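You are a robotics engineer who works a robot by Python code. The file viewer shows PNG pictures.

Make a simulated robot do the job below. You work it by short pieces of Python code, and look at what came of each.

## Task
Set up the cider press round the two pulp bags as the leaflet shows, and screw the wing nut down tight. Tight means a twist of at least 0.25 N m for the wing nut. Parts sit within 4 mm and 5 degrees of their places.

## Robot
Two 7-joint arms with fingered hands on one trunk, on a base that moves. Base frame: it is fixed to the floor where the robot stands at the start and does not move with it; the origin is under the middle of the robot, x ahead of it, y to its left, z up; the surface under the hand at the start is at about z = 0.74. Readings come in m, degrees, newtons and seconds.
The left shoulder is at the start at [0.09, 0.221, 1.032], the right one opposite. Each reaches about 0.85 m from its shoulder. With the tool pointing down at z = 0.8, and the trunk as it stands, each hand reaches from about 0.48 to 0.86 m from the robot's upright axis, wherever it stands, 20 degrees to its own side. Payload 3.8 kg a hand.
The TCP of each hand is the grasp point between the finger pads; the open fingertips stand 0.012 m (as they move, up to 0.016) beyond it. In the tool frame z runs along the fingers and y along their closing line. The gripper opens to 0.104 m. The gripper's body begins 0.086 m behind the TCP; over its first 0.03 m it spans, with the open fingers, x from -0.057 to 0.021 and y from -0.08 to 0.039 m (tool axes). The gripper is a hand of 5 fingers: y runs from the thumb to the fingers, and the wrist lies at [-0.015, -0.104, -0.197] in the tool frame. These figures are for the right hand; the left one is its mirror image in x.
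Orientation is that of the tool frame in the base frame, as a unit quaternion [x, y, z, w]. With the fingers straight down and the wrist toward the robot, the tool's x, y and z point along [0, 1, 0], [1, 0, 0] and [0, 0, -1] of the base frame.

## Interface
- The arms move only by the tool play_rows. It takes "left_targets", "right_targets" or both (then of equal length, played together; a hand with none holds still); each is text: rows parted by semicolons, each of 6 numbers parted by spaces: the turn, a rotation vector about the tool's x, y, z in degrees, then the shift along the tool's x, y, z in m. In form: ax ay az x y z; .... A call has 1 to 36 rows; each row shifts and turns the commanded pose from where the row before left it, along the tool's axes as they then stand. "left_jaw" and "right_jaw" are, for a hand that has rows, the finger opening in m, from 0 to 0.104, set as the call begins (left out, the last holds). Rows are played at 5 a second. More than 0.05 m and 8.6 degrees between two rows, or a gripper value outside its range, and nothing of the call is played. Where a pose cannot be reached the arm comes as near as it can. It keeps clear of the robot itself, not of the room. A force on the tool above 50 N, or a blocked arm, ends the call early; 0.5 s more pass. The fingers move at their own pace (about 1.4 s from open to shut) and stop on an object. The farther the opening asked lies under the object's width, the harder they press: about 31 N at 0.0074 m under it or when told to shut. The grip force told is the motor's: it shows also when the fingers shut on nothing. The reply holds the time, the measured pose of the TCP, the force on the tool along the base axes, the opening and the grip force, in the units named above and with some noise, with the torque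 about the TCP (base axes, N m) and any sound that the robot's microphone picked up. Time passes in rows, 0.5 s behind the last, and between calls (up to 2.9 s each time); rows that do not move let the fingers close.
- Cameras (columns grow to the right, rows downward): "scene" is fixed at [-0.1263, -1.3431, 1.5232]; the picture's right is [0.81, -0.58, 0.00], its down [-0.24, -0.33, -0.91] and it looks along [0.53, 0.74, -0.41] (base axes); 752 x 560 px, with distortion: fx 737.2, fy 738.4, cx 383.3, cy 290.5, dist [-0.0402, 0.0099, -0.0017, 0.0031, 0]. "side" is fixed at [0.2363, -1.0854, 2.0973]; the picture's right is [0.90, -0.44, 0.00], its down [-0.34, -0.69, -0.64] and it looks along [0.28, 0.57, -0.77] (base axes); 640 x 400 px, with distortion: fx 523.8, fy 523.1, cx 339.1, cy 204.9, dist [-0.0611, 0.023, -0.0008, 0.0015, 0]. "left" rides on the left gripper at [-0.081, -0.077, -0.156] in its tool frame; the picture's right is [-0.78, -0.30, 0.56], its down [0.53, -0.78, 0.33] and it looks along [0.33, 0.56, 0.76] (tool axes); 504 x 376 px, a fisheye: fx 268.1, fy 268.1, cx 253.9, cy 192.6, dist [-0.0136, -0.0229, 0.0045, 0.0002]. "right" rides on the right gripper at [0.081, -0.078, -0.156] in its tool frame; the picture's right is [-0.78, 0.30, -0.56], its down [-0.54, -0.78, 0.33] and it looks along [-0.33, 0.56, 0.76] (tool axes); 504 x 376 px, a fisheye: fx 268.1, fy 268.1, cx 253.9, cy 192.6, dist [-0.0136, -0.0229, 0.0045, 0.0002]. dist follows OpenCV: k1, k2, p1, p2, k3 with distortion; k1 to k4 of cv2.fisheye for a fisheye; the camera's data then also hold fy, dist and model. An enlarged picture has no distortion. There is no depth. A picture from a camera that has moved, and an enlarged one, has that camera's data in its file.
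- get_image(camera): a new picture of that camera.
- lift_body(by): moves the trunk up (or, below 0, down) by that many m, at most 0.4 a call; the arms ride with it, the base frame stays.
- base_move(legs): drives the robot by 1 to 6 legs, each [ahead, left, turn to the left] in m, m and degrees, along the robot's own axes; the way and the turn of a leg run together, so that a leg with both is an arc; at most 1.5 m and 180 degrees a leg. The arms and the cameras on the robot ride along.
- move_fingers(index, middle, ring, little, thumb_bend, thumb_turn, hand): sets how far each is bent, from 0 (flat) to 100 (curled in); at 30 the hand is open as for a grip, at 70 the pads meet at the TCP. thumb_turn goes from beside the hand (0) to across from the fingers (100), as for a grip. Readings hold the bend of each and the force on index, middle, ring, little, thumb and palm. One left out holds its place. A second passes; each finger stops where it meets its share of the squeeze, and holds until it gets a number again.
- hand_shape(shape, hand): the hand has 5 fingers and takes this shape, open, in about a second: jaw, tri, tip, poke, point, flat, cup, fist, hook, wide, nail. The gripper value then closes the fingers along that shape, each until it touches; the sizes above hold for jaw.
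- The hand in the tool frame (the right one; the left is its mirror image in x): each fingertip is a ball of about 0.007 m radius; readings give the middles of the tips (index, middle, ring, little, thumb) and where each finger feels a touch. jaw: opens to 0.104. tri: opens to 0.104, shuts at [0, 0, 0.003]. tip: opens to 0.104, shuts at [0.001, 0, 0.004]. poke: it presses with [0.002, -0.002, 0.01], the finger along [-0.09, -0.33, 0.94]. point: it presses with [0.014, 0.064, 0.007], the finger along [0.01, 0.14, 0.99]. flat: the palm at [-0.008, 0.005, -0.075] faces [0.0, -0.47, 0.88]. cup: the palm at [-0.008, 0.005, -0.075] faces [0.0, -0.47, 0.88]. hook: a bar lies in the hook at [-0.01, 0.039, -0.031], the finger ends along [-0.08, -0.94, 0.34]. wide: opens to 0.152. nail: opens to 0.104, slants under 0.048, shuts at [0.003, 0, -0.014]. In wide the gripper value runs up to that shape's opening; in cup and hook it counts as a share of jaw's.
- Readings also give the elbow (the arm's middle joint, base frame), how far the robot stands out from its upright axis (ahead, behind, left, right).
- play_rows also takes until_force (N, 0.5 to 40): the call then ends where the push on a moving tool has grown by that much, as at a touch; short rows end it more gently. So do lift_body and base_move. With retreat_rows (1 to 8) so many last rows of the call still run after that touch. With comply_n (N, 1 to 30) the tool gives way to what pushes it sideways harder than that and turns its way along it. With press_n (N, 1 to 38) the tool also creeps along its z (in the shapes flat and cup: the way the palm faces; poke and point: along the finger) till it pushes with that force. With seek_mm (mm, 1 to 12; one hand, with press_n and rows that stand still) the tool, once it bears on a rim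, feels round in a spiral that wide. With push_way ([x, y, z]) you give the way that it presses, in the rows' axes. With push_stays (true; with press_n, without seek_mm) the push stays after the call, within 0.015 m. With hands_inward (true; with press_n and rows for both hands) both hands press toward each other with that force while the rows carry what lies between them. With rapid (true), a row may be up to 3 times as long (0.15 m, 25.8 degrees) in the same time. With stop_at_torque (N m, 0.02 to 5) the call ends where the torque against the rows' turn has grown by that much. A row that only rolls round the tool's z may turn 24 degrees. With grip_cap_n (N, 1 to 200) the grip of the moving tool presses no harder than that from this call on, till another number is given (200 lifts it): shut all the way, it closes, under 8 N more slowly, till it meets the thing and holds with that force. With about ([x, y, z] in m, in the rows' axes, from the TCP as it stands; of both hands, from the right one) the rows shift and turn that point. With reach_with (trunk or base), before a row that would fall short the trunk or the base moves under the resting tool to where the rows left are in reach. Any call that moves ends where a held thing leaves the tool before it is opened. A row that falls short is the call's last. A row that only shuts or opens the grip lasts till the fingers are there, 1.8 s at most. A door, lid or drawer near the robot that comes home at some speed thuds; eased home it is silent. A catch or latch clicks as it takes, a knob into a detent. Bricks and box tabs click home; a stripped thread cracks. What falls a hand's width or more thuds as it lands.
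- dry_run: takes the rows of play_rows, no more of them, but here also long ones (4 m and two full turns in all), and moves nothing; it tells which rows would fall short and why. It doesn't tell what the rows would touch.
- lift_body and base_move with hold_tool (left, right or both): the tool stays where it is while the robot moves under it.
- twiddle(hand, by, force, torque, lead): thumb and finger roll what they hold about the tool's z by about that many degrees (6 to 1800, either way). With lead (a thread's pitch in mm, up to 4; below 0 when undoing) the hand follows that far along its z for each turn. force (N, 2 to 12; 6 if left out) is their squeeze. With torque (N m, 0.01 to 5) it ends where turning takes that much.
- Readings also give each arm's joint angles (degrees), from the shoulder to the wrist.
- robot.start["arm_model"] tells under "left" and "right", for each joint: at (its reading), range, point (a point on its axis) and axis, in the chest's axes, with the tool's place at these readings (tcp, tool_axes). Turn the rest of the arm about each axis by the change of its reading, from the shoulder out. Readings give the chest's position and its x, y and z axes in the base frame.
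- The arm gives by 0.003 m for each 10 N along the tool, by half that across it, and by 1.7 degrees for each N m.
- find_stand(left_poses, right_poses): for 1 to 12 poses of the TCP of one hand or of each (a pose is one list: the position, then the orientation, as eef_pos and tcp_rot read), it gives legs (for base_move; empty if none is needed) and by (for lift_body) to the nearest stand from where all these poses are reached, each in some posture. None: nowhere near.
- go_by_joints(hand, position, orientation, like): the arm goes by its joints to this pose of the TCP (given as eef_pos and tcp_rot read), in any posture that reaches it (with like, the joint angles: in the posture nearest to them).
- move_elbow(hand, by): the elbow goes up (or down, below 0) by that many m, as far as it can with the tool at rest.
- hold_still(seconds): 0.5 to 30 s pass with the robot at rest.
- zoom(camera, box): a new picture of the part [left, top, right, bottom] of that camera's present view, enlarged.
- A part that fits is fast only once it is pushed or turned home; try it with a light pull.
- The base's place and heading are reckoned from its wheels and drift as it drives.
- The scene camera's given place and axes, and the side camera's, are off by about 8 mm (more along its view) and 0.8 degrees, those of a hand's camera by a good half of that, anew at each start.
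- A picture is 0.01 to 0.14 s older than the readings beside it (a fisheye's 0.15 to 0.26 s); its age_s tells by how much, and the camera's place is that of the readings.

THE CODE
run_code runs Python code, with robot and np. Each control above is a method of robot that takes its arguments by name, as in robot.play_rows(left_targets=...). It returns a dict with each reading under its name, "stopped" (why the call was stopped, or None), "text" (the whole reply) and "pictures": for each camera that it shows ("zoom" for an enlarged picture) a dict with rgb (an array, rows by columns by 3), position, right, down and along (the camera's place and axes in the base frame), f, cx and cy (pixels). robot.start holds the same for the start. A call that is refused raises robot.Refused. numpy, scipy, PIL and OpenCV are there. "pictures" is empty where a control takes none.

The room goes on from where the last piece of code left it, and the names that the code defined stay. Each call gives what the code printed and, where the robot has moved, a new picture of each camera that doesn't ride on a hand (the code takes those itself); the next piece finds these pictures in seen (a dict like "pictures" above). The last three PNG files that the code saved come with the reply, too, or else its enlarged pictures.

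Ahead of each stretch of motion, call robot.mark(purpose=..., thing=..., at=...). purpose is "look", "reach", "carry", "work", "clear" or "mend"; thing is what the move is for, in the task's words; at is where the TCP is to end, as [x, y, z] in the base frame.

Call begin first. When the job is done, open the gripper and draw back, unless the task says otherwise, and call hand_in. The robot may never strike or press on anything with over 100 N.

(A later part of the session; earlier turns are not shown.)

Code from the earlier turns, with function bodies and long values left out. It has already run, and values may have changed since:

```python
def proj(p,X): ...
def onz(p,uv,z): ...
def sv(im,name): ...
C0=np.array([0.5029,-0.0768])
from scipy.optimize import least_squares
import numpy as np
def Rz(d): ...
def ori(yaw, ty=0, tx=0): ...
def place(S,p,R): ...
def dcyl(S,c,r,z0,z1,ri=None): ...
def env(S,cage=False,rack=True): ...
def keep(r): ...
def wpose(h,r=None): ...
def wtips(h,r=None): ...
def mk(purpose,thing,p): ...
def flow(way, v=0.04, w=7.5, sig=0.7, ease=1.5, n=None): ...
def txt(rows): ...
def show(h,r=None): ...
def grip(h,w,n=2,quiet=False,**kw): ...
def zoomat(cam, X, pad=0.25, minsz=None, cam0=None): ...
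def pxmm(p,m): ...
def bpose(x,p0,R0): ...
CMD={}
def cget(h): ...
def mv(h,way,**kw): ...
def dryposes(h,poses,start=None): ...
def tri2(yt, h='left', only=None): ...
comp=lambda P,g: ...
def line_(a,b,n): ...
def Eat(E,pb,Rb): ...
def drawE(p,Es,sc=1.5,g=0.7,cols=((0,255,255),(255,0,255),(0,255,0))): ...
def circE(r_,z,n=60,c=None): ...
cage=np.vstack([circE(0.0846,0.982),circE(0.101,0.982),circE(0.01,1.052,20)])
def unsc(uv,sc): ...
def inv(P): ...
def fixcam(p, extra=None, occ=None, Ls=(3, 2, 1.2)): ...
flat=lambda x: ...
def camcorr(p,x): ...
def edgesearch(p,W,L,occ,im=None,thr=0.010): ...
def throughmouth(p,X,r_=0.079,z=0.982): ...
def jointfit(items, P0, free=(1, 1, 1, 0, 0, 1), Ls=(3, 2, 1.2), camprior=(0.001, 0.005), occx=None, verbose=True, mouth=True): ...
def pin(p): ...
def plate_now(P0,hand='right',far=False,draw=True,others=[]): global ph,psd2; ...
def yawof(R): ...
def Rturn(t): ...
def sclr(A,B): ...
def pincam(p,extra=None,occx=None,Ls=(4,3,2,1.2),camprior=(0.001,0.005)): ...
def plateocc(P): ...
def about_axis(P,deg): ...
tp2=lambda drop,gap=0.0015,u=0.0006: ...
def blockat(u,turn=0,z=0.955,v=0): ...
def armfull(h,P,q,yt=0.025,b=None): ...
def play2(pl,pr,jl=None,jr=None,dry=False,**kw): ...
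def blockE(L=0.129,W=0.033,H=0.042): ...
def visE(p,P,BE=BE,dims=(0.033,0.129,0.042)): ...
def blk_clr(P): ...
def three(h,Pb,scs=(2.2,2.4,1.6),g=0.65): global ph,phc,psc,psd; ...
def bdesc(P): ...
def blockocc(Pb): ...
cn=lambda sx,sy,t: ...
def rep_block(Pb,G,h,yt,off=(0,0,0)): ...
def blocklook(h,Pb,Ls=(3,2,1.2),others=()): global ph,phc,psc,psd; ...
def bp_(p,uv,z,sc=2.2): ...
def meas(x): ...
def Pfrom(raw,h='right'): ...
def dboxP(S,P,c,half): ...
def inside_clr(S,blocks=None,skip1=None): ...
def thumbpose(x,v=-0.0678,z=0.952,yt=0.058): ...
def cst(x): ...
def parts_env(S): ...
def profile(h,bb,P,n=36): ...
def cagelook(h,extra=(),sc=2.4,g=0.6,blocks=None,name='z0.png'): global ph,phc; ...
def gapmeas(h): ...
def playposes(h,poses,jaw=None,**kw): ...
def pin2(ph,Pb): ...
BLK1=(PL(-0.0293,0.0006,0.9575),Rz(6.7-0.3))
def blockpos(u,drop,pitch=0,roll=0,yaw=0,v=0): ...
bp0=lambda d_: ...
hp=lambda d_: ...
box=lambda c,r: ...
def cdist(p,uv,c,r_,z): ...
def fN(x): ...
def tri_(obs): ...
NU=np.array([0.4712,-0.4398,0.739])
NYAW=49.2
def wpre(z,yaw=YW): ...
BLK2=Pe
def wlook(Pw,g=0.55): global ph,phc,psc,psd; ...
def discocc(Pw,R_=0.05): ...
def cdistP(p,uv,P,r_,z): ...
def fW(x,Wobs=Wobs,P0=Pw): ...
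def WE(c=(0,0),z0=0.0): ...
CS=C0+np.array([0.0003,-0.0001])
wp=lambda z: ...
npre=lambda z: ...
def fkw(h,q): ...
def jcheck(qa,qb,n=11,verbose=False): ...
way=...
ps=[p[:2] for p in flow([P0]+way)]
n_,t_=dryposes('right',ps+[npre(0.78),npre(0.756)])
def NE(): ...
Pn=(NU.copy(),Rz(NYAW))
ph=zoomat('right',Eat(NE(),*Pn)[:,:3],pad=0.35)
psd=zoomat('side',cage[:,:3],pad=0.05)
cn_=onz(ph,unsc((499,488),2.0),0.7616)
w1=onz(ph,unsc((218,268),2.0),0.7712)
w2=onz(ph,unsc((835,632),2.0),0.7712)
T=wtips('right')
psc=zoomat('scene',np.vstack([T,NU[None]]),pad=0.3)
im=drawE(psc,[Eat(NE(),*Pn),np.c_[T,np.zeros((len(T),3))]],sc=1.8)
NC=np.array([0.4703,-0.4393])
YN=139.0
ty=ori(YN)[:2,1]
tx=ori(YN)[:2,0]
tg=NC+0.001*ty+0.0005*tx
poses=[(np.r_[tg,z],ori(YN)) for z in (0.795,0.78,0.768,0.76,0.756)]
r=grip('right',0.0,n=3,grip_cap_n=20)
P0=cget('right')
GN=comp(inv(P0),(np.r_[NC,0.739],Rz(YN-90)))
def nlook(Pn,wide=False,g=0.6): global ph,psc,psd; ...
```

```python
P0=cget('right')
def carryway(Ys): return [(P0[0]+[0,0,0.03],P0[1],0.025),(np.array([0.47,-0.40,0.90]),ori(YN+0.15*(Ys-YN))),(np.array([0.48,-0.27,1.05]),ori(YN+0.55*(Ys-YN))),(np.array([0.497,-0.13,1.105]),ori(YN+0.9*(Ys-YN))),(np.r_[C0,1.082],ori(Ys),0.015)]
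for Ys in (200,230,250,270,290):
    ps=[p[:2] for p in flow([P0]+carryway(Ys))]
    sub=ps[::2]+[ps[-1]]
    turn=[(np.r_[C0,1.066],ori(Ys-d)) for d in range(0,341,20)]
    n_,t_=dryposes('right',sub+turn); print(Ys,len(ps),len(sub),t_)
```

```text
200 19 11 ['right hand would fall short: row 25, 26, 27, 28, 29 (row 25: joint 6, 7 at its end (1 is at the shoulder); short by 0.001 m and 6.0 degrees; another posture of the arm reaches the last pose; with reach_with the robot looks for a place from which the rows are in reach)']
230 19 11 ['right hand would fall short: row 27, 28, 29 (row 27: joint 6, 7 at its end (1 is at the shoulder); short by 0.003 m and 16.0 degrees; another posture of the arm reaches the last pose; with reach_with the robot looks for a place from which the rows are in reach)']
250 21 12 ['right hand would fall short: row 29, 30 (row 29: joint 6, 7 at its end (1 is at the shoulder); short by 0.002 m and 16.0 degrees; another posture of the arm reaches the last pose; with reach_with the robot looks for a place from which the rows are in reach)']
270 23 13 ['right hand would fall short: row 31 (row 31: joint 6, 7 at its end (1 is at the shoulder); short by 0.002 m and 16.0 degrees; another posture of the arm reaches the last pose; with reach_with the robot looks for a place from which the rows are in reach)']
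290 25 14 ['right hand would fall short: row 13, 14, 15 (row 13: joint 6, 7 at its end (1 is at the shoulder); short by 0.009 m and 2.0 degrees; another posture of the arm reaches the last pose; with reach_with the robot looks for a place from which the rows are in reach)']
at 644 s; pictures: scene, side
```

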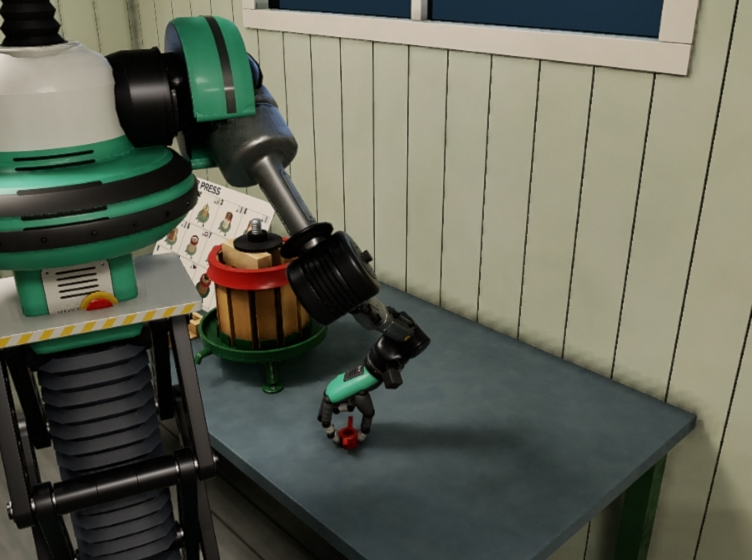

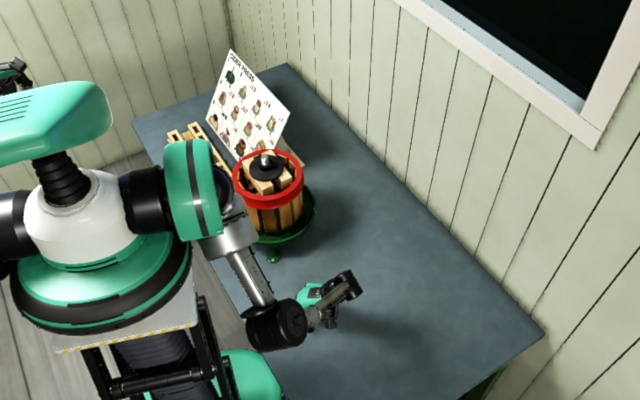

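```python
Ys=245
way=carryway(Ys); way[-1]=(np.r_[C0,1.084],ori(Ys),0.015)
ps=[p[:2] for p in flow([P0]+way)]
Nsp=np.array([[0,0,0.011,0.021],[0.033,0,0.024,0.012],[-0.033,0,0.024,0.012]])
for P in ps:
    S=np.vstack([place(tri2(0.02,'right'),*P),place(Nsp,*comp(P,GN))]); D=env(S,rack=False); D['cage']=dcyl(S,C0,0.108,0.8,1.0).min(); D['wash']=dcyl(S,C0,0.05,1.0,1.026).min()
    print(np.round(P[0],3),round(yawof(P[1])),{k:round(v*1e3) for k,v in D.items() if v<0.06})
n_,t_=dryposes('right',ps); print(t_); assert t_==['every row is in reach']
mk('carry','wing nut',way[-1][0])
r=mv('right',way,jaw=0.0)
Pn=comp(cget('right'),GN); nlook(Pn,wide=True)
```

```text
[ 0.469 -0.439  0.764] 139 {'table': -2}
[ 0.469 -0.436  0.789] 140 {'table': 23}
[ 0.469 -0.426  0.822] 144 {'table': 56}
[ 0.47  -0.414  0.858] 149 {}
[ 0.47  -0.4    0.892] 155 {}
[ 0.471 -0.381  0.921] 161 {}
[ 0.473 -0.359  0.947] 168 {}
[ 0.475 -0.337  0.972] 175 {}
[ 0.477 -0.315  0.998] -178 {}
[ 0.478 -0.293  1.023] -170 {}
[ 0.48  -0.27   1.045] -163 {}
[ 0.483 -0.245  1.059] -156 {'cage': 59}
[ 0.486 -0.218  1.071] -149 {'cage': 51}
[ 0.49  -0.191  1.081] -142 {'cage': 54, 'wash': 59}
[ 0.493 -0.164  1.092] -135 {'wash': 49}
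[ 0.496 -0.139  1.1  ] -128 {'spindle': 45, 'wash': 48}
[ 0.498 -0.121  1.1  ] -124 {'spindle': 33, 'wash': 47}
[ 0.5   -0.107  1.096] -121 {'spindle': 21, 'wash': 43}
[ 0.501 -0.093  1.091] -118 {'spindle': 12, 'wash': 38}
[ 0.502 -0.081  1.086] -116 {'spindle': 7, 'cage': 59, 'wash': 33}
[ 0.503 -0.077  1.084] -115 {'spindle': 5, 'cage': 57, 'wash': 31}
['every row is in reach']
right t=649.2 stop: None p [ 0.5025 -0.0757  1.0854] yaw -114.8 z [ 0.001 -0.002 -1.   ] F [-0.3, 0.7, -1.6] M [-0.05, 0.01, 0.01] w 0.0228 g 20.1 [10.6, 11.0, 0.0, 0.0, 19.0, 0.0] q [70.0, 57.8, -76.0, 80.7, 102.4, -115.3, -141.0] 
   >> right_touch: [[0.0066, 0.0138, 0.0041], [-0.0056, 0.0146, 0.0048], -, -, [0.0013, -0.0193, 0.0026]]
   >> right joints allow a turn about the tool's z of: [290.0, -40.0]
   >> stops so far: 2
at 649 s; pictures: scene, side, z0.png, z1.png, z2.png
```

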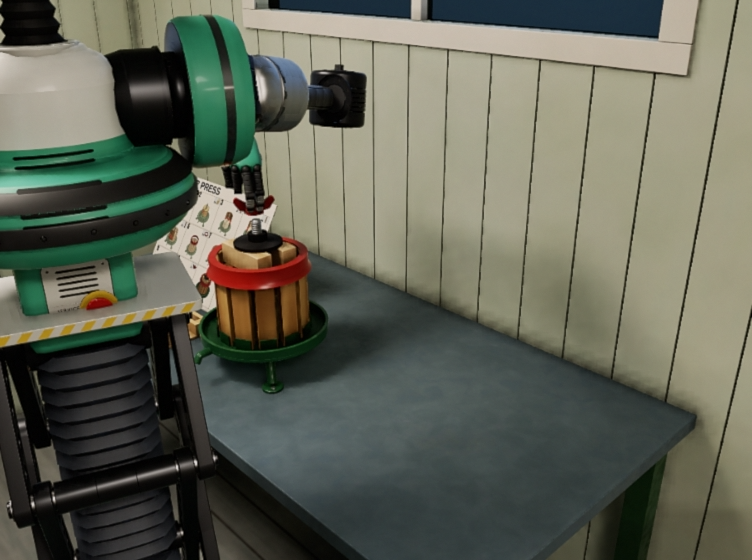

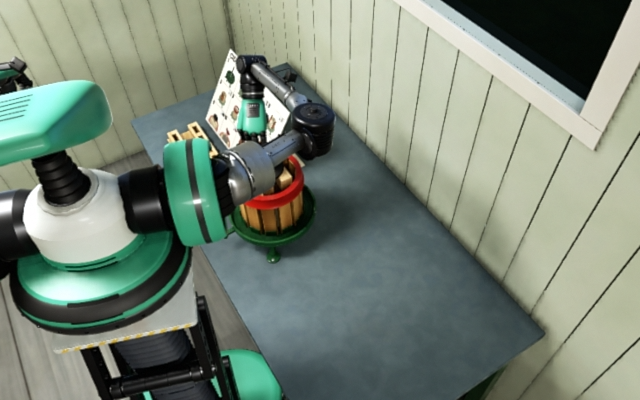

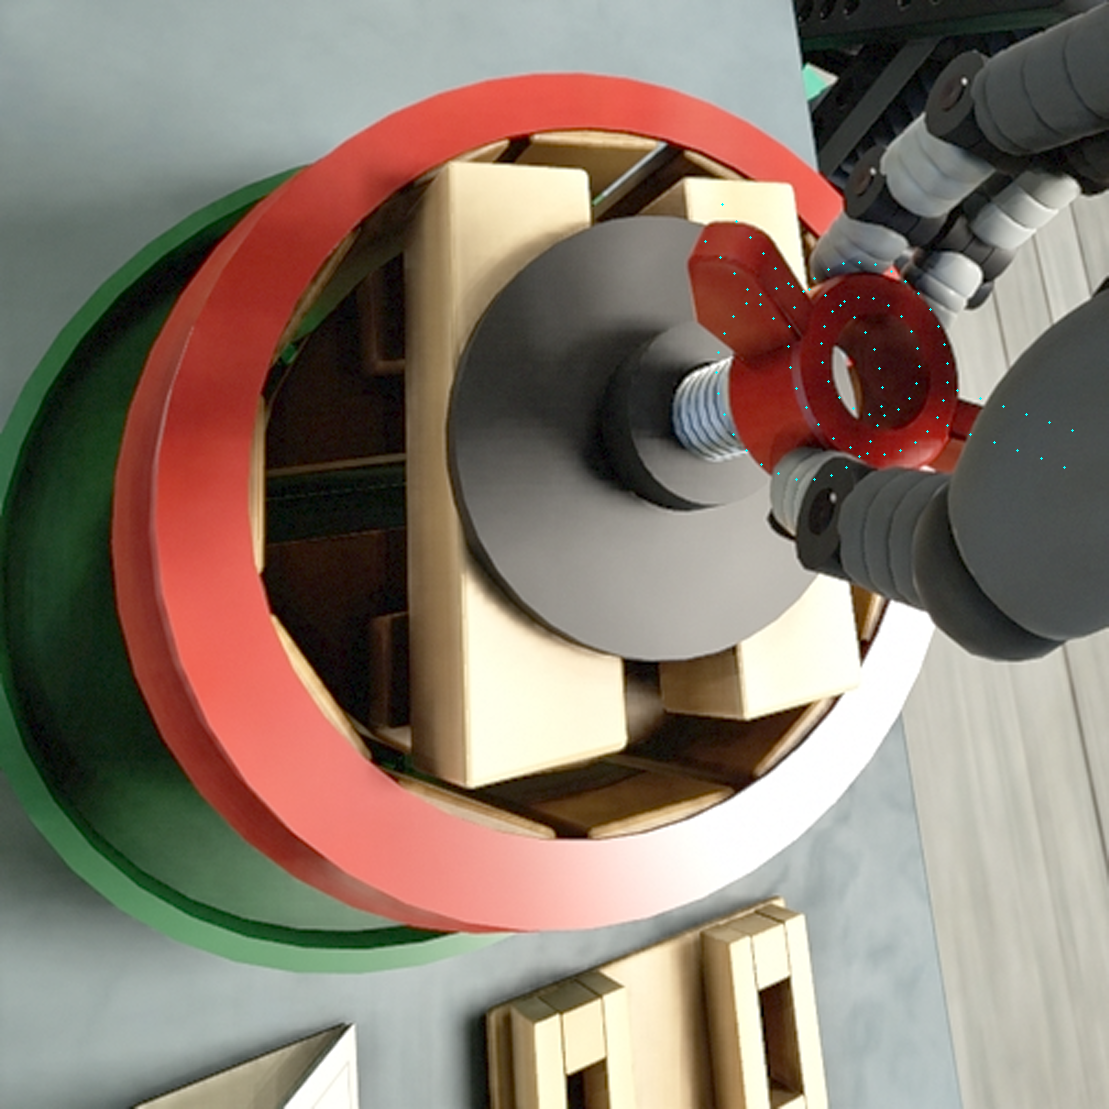

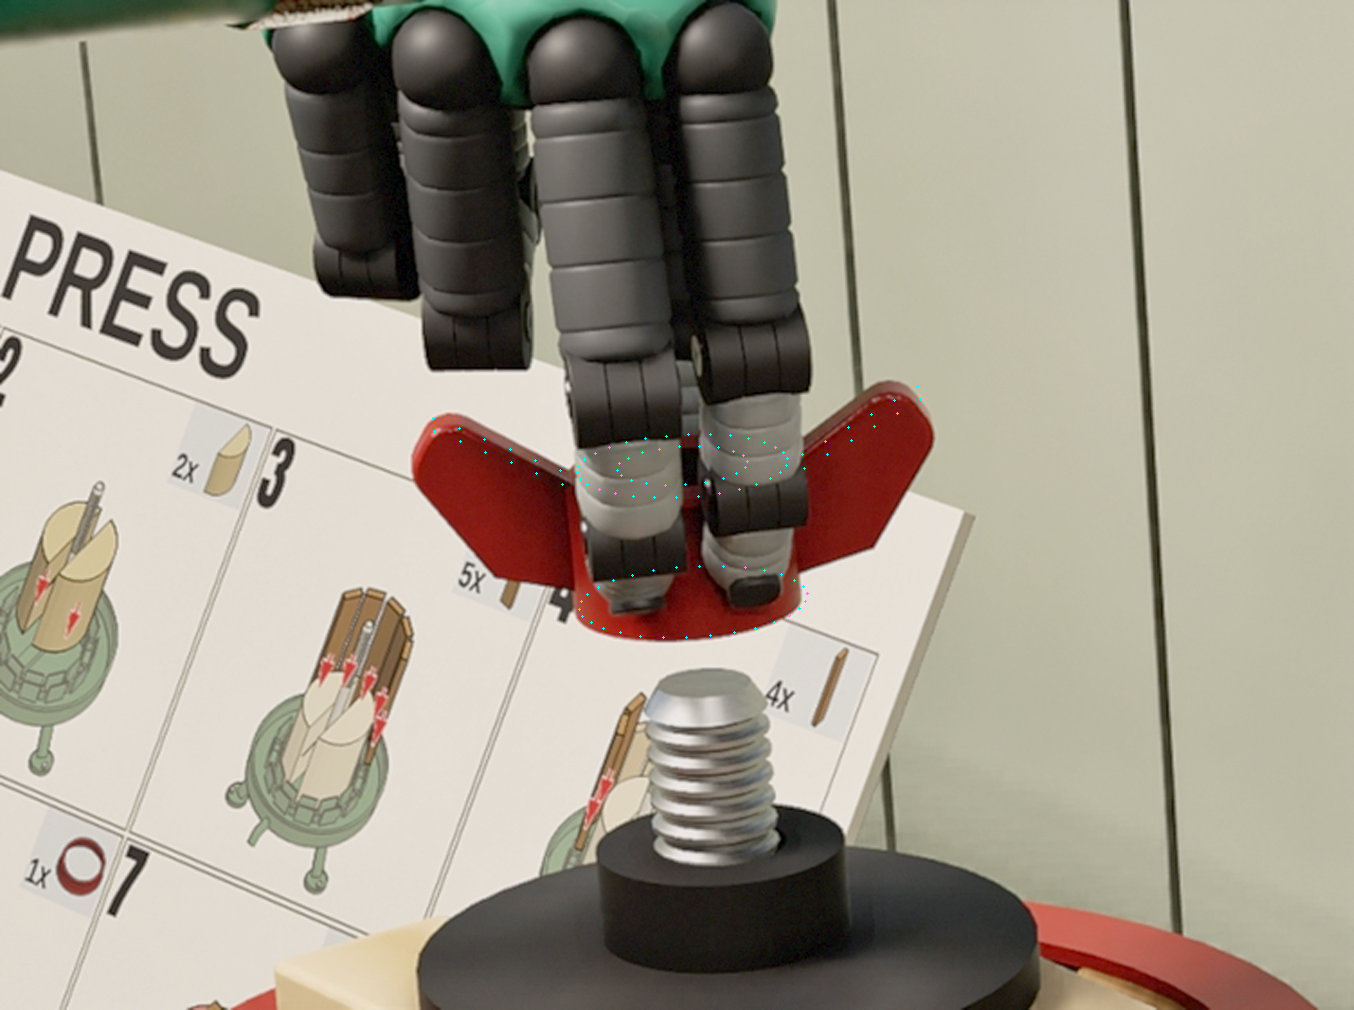

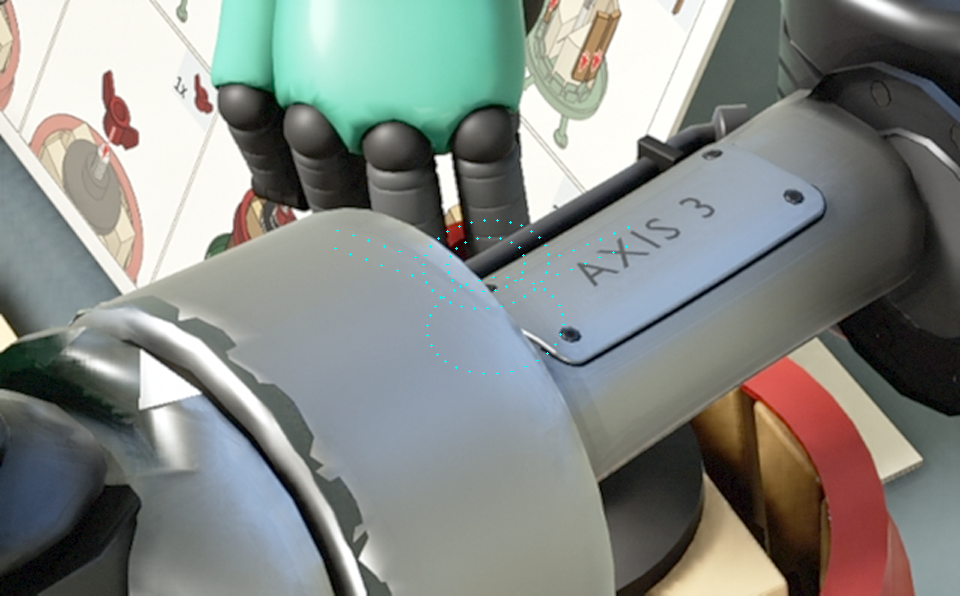

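```python
PW=(np.r_[C0+[0.0006,-0.0003],1.0001],np.eye(3))
occn=np.vstack([place(Nsp,*Pn),discocc(PW),blockocc(BLK1),blockocc(BLK2)])
phc=pincam(ph,occx=occn,Ls=(6,4,3,2,1.2),camprior=(0.003,0.008))
# spindle axis as the scene camera sees it
def axfit(x):
    P=(np.r_[C0+x[0]*psc['right'][:2]/np.linalg.norm(psc['right'][:2]),x[1]],np.eye(3))
    return np.array([cdistP(psc,unsc(uv,1.8),P,r_,z) for uv,r_,z in [((659,688),x[2],0),((751,681),x[2],0),((705,669),x[2],0),((706,700),x[2],0),((645,712),0.01,-0.0038),((767,702),0.01,-0.0038),((708,727),0.01,-0.0038)]])
s_=least_squares(axfit,[0,1.052,0.0075],x_scale=1e-3); print('spindle lateral, top z, top r',np.round(s_.x,4),np.round(s_.fun,1)); SPL=s_.x
Nobs=[(psc,1.8,'b',[(574,613),(801,597),(685,640),(620,636),(760,628)]),
      (phc,2.2,'bo',[(832,362),(930,380),(873,313),(890,431)]),(phc,2.2,'t',[(803,370),(830,445)]),(phc,2.2,'s',[(792,372),(866,273),(958,380)]),(phc,2.2,'b',[(729,392),(745,447)])]
def fN(x,Nobs=Nobs,P0=Pn):
    P=bpose(np.r_[x[:5],0],P0[0],np.eye(3)); m={'b':(0.018,0),'bo':(0.0102,0.0226),'t':(0.0165,0.0226),'s':(0.018,0.0213)}
    o=[cdistP(p,unsc(uv,sc),P,*m[k]) for p,sc,k,uvs in Nobs for uv in uvs]
    Rn=P[1]@P0[1]; a=proj(psc,np.array([P[0]+Rn@[s*0.035,0,0.0325] for s in (1,-1)])); a=a[np.argsort(a[:,0])]
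    o.append(((a[1,1]-a[0,1])-(380-413)/1.8)/pxmm(psc,P[0]))
    return np.array(o)
s_=least_squares(fN,np.zeros(5),x_scale=[1e-3]*3+[1e-2]*2); print(np.round(s_.fun,1))
Pe=bpose(np.r_[s_.x[:5],0],Pn[0],Pn[1]); print('bottom centre off axis mm',np.round((Pe[0]-np.r_[C0,1.052])*1e3,2),'axis tilt deg',np.round(np.degrees(Pe[1][:2,2]),2))
sv(drawE(phc,[Eat(NE(),*Pe),pin(phc),Eat(WE(),*PW)],sc=2.2,g=0.55),'z0.png'); sv(drawE(psc,[Eat(NE(),*Pe),pin(psc),Eat(WE(),*PW)],sc=1.8,g=0.55),'z1.png')
```

```text
pin 87 [ 2.86  0.05  2.07 -0.12 -0.13  0.02] med 0.11
spindle lateral, top z, top r [0.0003 1.0532 0.0073] [-0.1  0.   0.1  0.1 -0.2 -0.3 -0. ]
[-0.3  0.2  0.1 -0.1  0.3  0.1  0.3  0.1  0.  -0.3  0.6 -0.5 -0.   0.1 -0.   0.1 -0.2]
bottom centre off axis mm [-0.56  2.6  14.22] axis tilt deg [-0.47  0.6 ]
at 649 s; pictures: z0.png, z1.png
```

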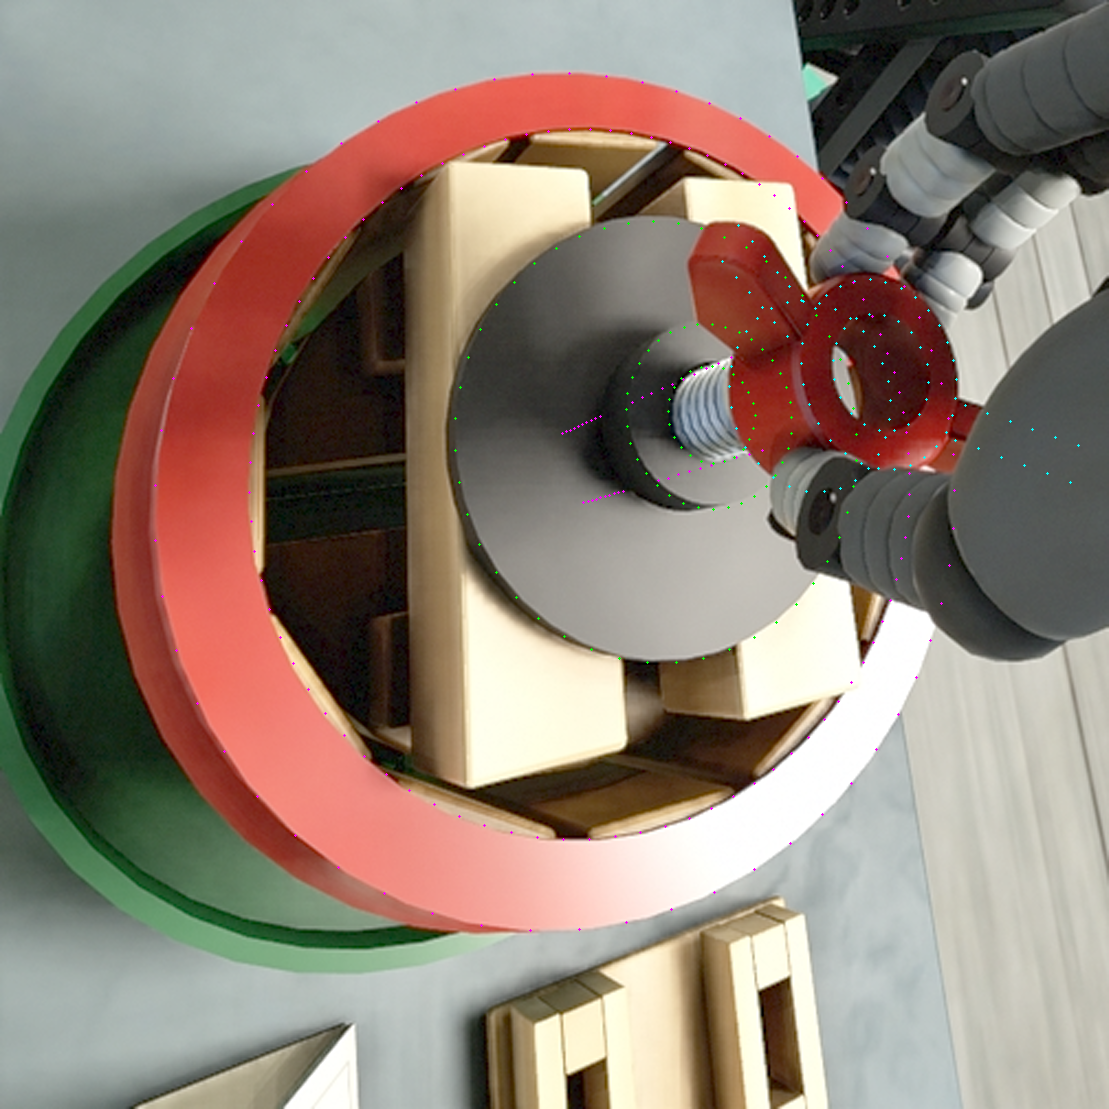

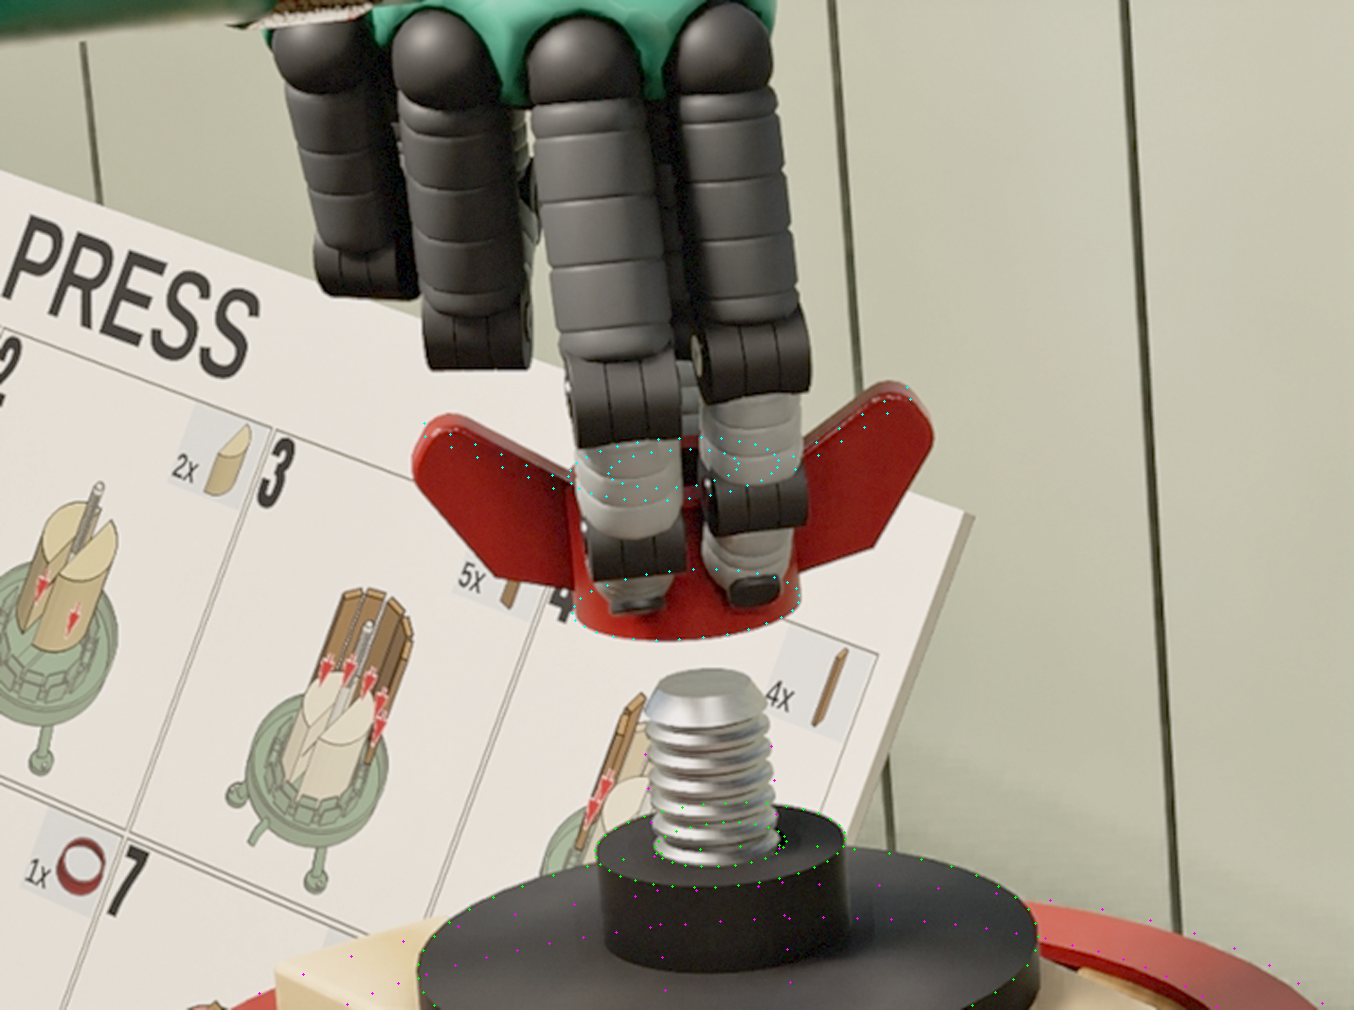

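```python
Pc=cget('right'); GN=comp(inv(Pc),Pe); print('in hand',np.round(GN[0],4))
# the same from the hand camera alone
x_,y_=wpose('right'); cc=onz(ph,unsc((881,372),2.2),wpose('right')[0][2]-0.0178+0.0226); print('hand cam alone',np.round(y_.T@(cc-x_),4))
npz=lambda z,yaw=Ys: (np.r_[CS,z]-ori(yaw)@GN[0],ori(yaw))
poses=[npz(z) for z in (1.063,1.059,1.056,1.0535,1.0515,1.0495,1.0475,1.0455,1.0435,1.0415)]
print(dryposes('right',poses))
mk('carry','wing nut',poses[5][0])
r=playposes('right',poses,0.0,until_force=3)
Pn=comp(cget('right'),GN); print(np.round(Pn[0]-np.r_[CS,0],4)); nlook(Pn)
```

```text
in hand [-0.0016 -0.0021  0.0178]
hand cam alone [-0.0021 -0.0022 -0.0048]
(10, ['every row is in reach'])
right t=652.1 stop: stopped in row 10 (right hand): the force on the tool changed by as much as was asked; the commanded pose now lies on the row's line, as far along as the tool got p [ 0.5032 -0.078   1.0608] yaw -114.9 z [ 0.001 -0.002 -1.   ] F [-0.2, -0.2, -1.1] M [-0.06, 0.03, 0.01] w 0.0228 g 20.1 [10.9, 12.4, 0.0, 0.1, 19.6, 0.1] q [69.9, 57.8, -79.6, 80.0, 102.3, -111.9, -142.6] 
   >> right_touch: [[0.007, 0.0138, 0.0038], [-0.0057, 0.0154, 0.0039], -, -, [-0.0003, -0.0187, 0.0033]]
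   >> right joints allow a turn about the tool's z of: [290.0, -40.0]
   >> stops so far: 2
   >> stopped in row 10 (right hand): the force on the tool changed by as much as was asked; the commanded pose now lies on the row's line, as far along as the tool got
[-0.0003  0.0007  1.0426]
at 652 s; pictures: scene, side, z0.png, z1.png, z2.png
```

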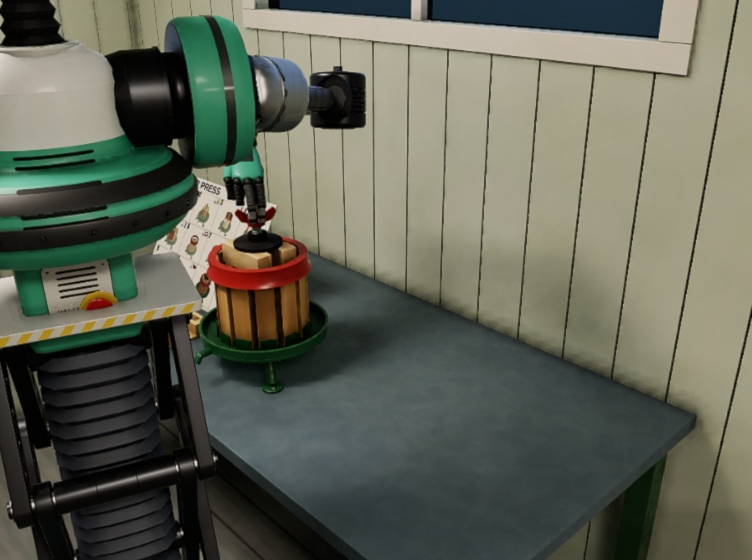

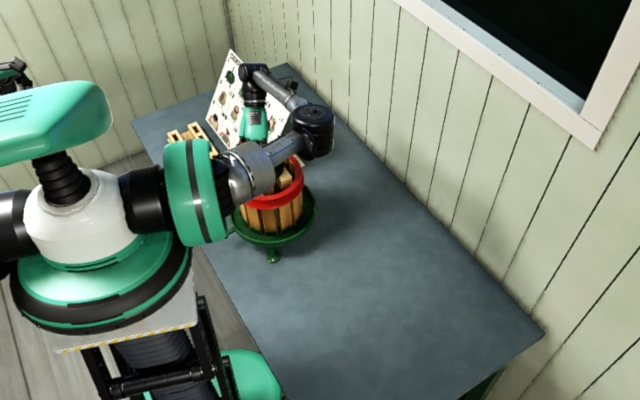

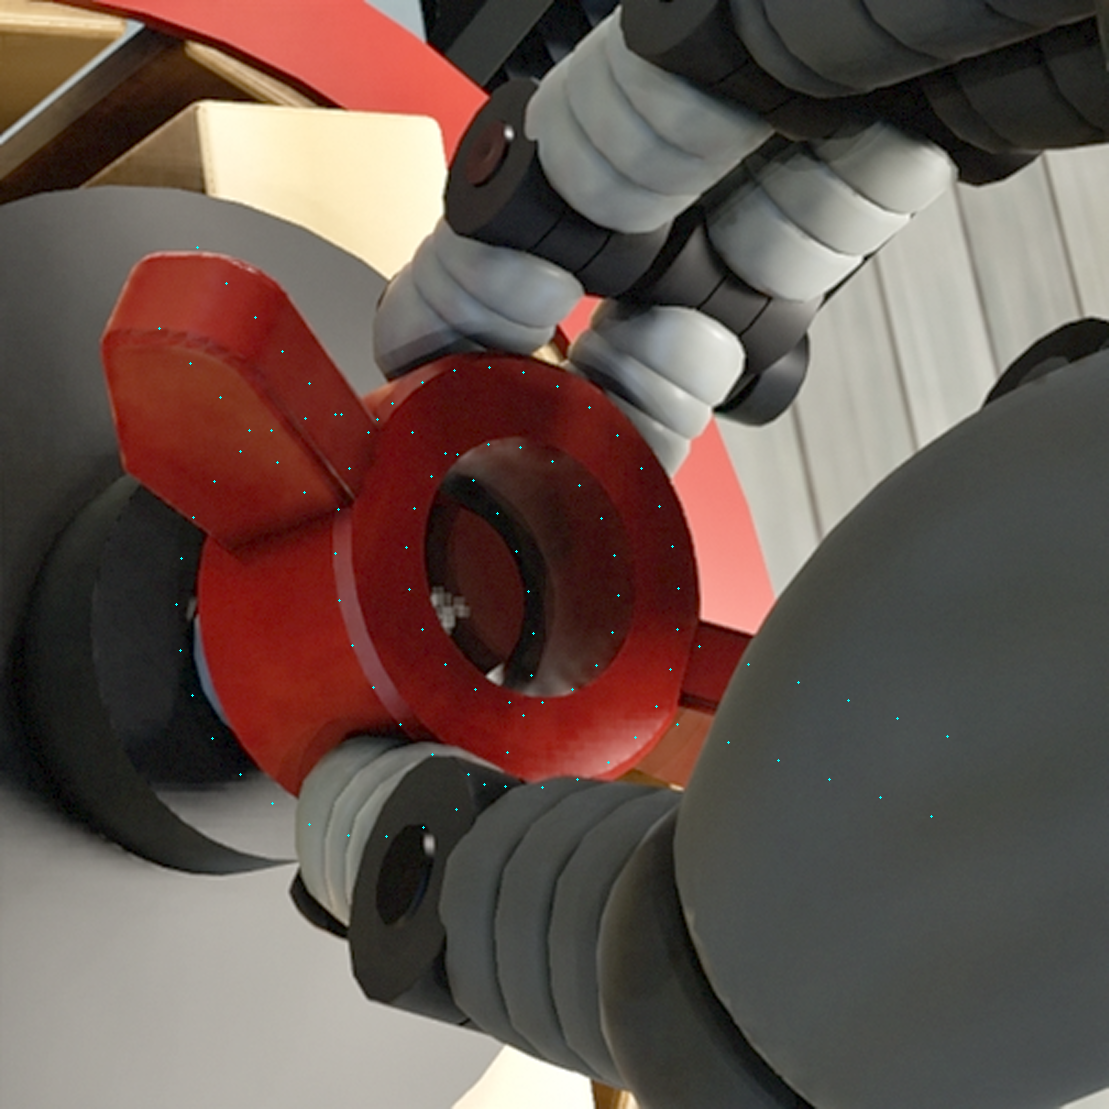

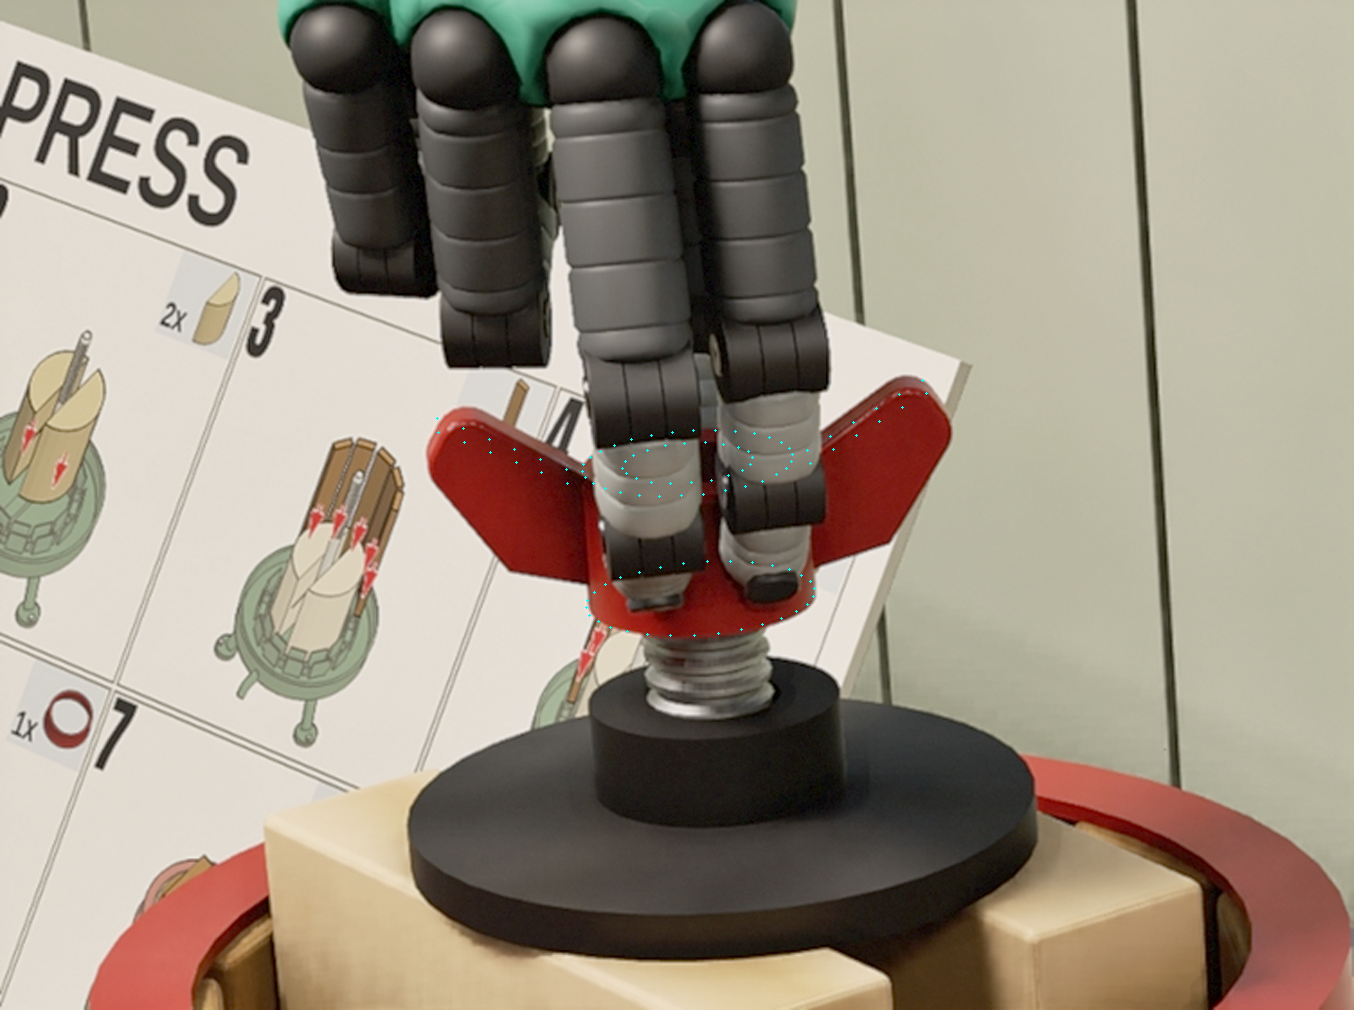

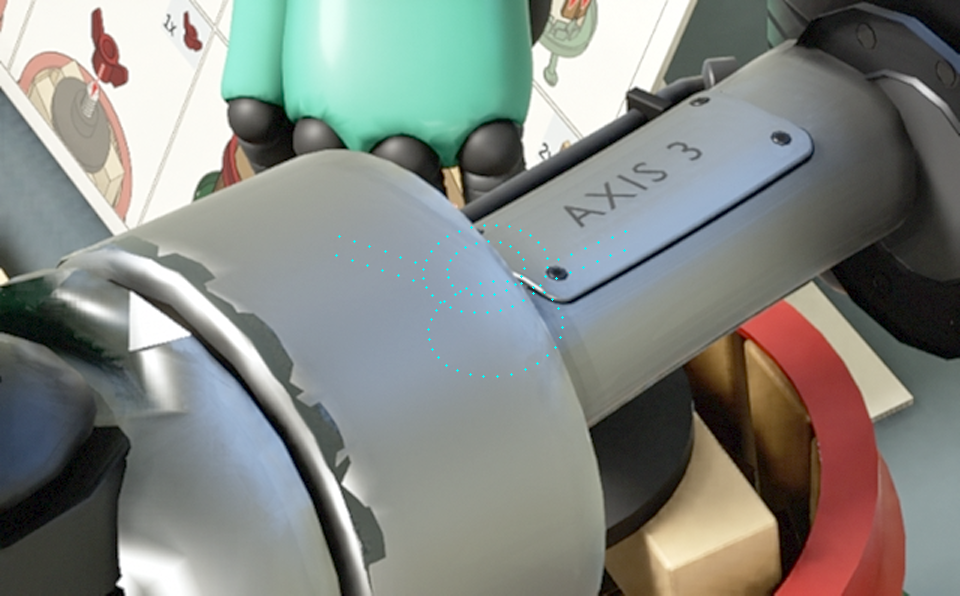

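```python
ang=[10,16]+[20]*12+[14]
rows=np.array([[0,0,a,0,0,0] for a in ang],float)
print(sum(ang),robot.dry_run(right_targets=txt(rows))['text'].split('\n')[0])
Pc=cget('right'); z_before=wpose('right')[0][2]
mk('work','wing nut',Pc[0]-[0,0,0.003])
r=keep(robot.play_rows(right_targets=txt(rows),about=[-0.0016,-0.0021,0.0],press_n=4,stop_at_torque=0.2)); CMD['right']=None; show('right',r)
print(r['text'])
Pn=comp(wpose('right'),GN); print(np.round(Pn[0]-np.r_[CS,0],4)); nlook(Pn)
```

```text
280 every row is in reach
right t=655.5 stop: None p [ 0.5056 -0.0772  1.0574] yaw -34.9 z [ 0.001  0.006 -1.   ] F [2.1, -4.8, 2.9] M [-0.01, -0.03, 0.04] w 0.023 g 20.0 [12.9, 13.8, 0.1, 0.0, 18.2, 0.0] q [67.3, 60.7, -81.5, 106.1, 61.6, -116.2, 156.1] 
   >> right_touch: [[0.0069, 0.0136, 0.0044], [-0.0061, 0.0149, 0.0046], -, -, [0.0003, -0.0196, 0.0034]]
   >> right joints allow a turn about the tool's z of: [20.0, -320.0]
   >> stops so far: 2
time_s: 655.5
left_eef_pos: [-0.0146, 0.0829, 1.3053]
left_tcp_rot: [0.172, 0.985, 0.002, 0.0]
left_contact_force: [-0.3, -0.5, 0.2]
left_moment: [-0.03, -0.01, 0.02]
left_gripper_width: 0.0415
left_grip_force: 0.0
left_shape: tri
left_bend: [55.0, 54.0, 95.0, 96.0, 53.0, 100.0]
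left_finger forces: [0.0, 0.0, 0.1, 0.0, 0.1, 0.1]
left_fingertips: [[-0.009, 0.0273, 0.0036], [0.0088, 0.0272, 0.0032], [0.0255, -0.007, -0.0569], [0.0363, -0.0078, -0.0607], [0.0005, -0.0292, 0.003]]
left_joint angles: [66.2, 53.7, -38.1, 123.0, 64.6, -100.2, 44.4]
left_elbow: [-0.3187, -0.1008, 1.3153]
right_eef_pos: [0.5046, -0.0747, 1.0584]
right_tcp_rot: [0.886, 0.463, 0.002, -0.002]
right_contact_force: [2.1, -4.8, 2.9]
right_moment: [-0.01, -0.03, 0.04]
right_gripper_width: 0.023
right_grip_force: 20.0
right_shape: tri
right_bend: [62.0, 61.0, 100.0, 100.0, 58.0, 100.0]
right_finger forces: [12.9, 13.8, 0.1, 0.0, 18.2, 0.0]
right_fingertips: [[0.0088, 0.0176, 0.0028], [-0.0091, 0.0181, 0.0037], [-0.0252, -0.0051, -0.0653], [-0.0366, -0.0053, -0.0708], [0.0, -0.0232, 0.0032]]
right_touch: [[0.0069, 0.0136, 0.0044], [-0.0061, 0.0149, 0.0046], -, -, [0.0003, -0.0196, 0.0034]]
right_joint angles: [67.3, 60.7, -81.5, 106.1, 61.6, -116.2, 156.1]
right_elbow: [0.565, -0.3119, 1.3083]
right joints allow a turn about the tool's z of: [20.0, -320.0]
trunk travel left (down, up): [-0.44, 0.017]
robot x, y, heading: [0.0767, -0.378, 78.0]
stands out: [0.5, 0.379, 0.524, 0.531]
chest position: [0.0726, -0.4127, 1.3696]
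chest axes: [[0.2071, 0.9783, -0.0007], [-0.9783, 0.2071, -0.0001], [0.0, 0.0007, 1.0]]
stops so far: 2
[-0.0002 -0.0003  1.0396]
at 656 s; pictures: scene, side, z0.png, z1.png, z2.png
```

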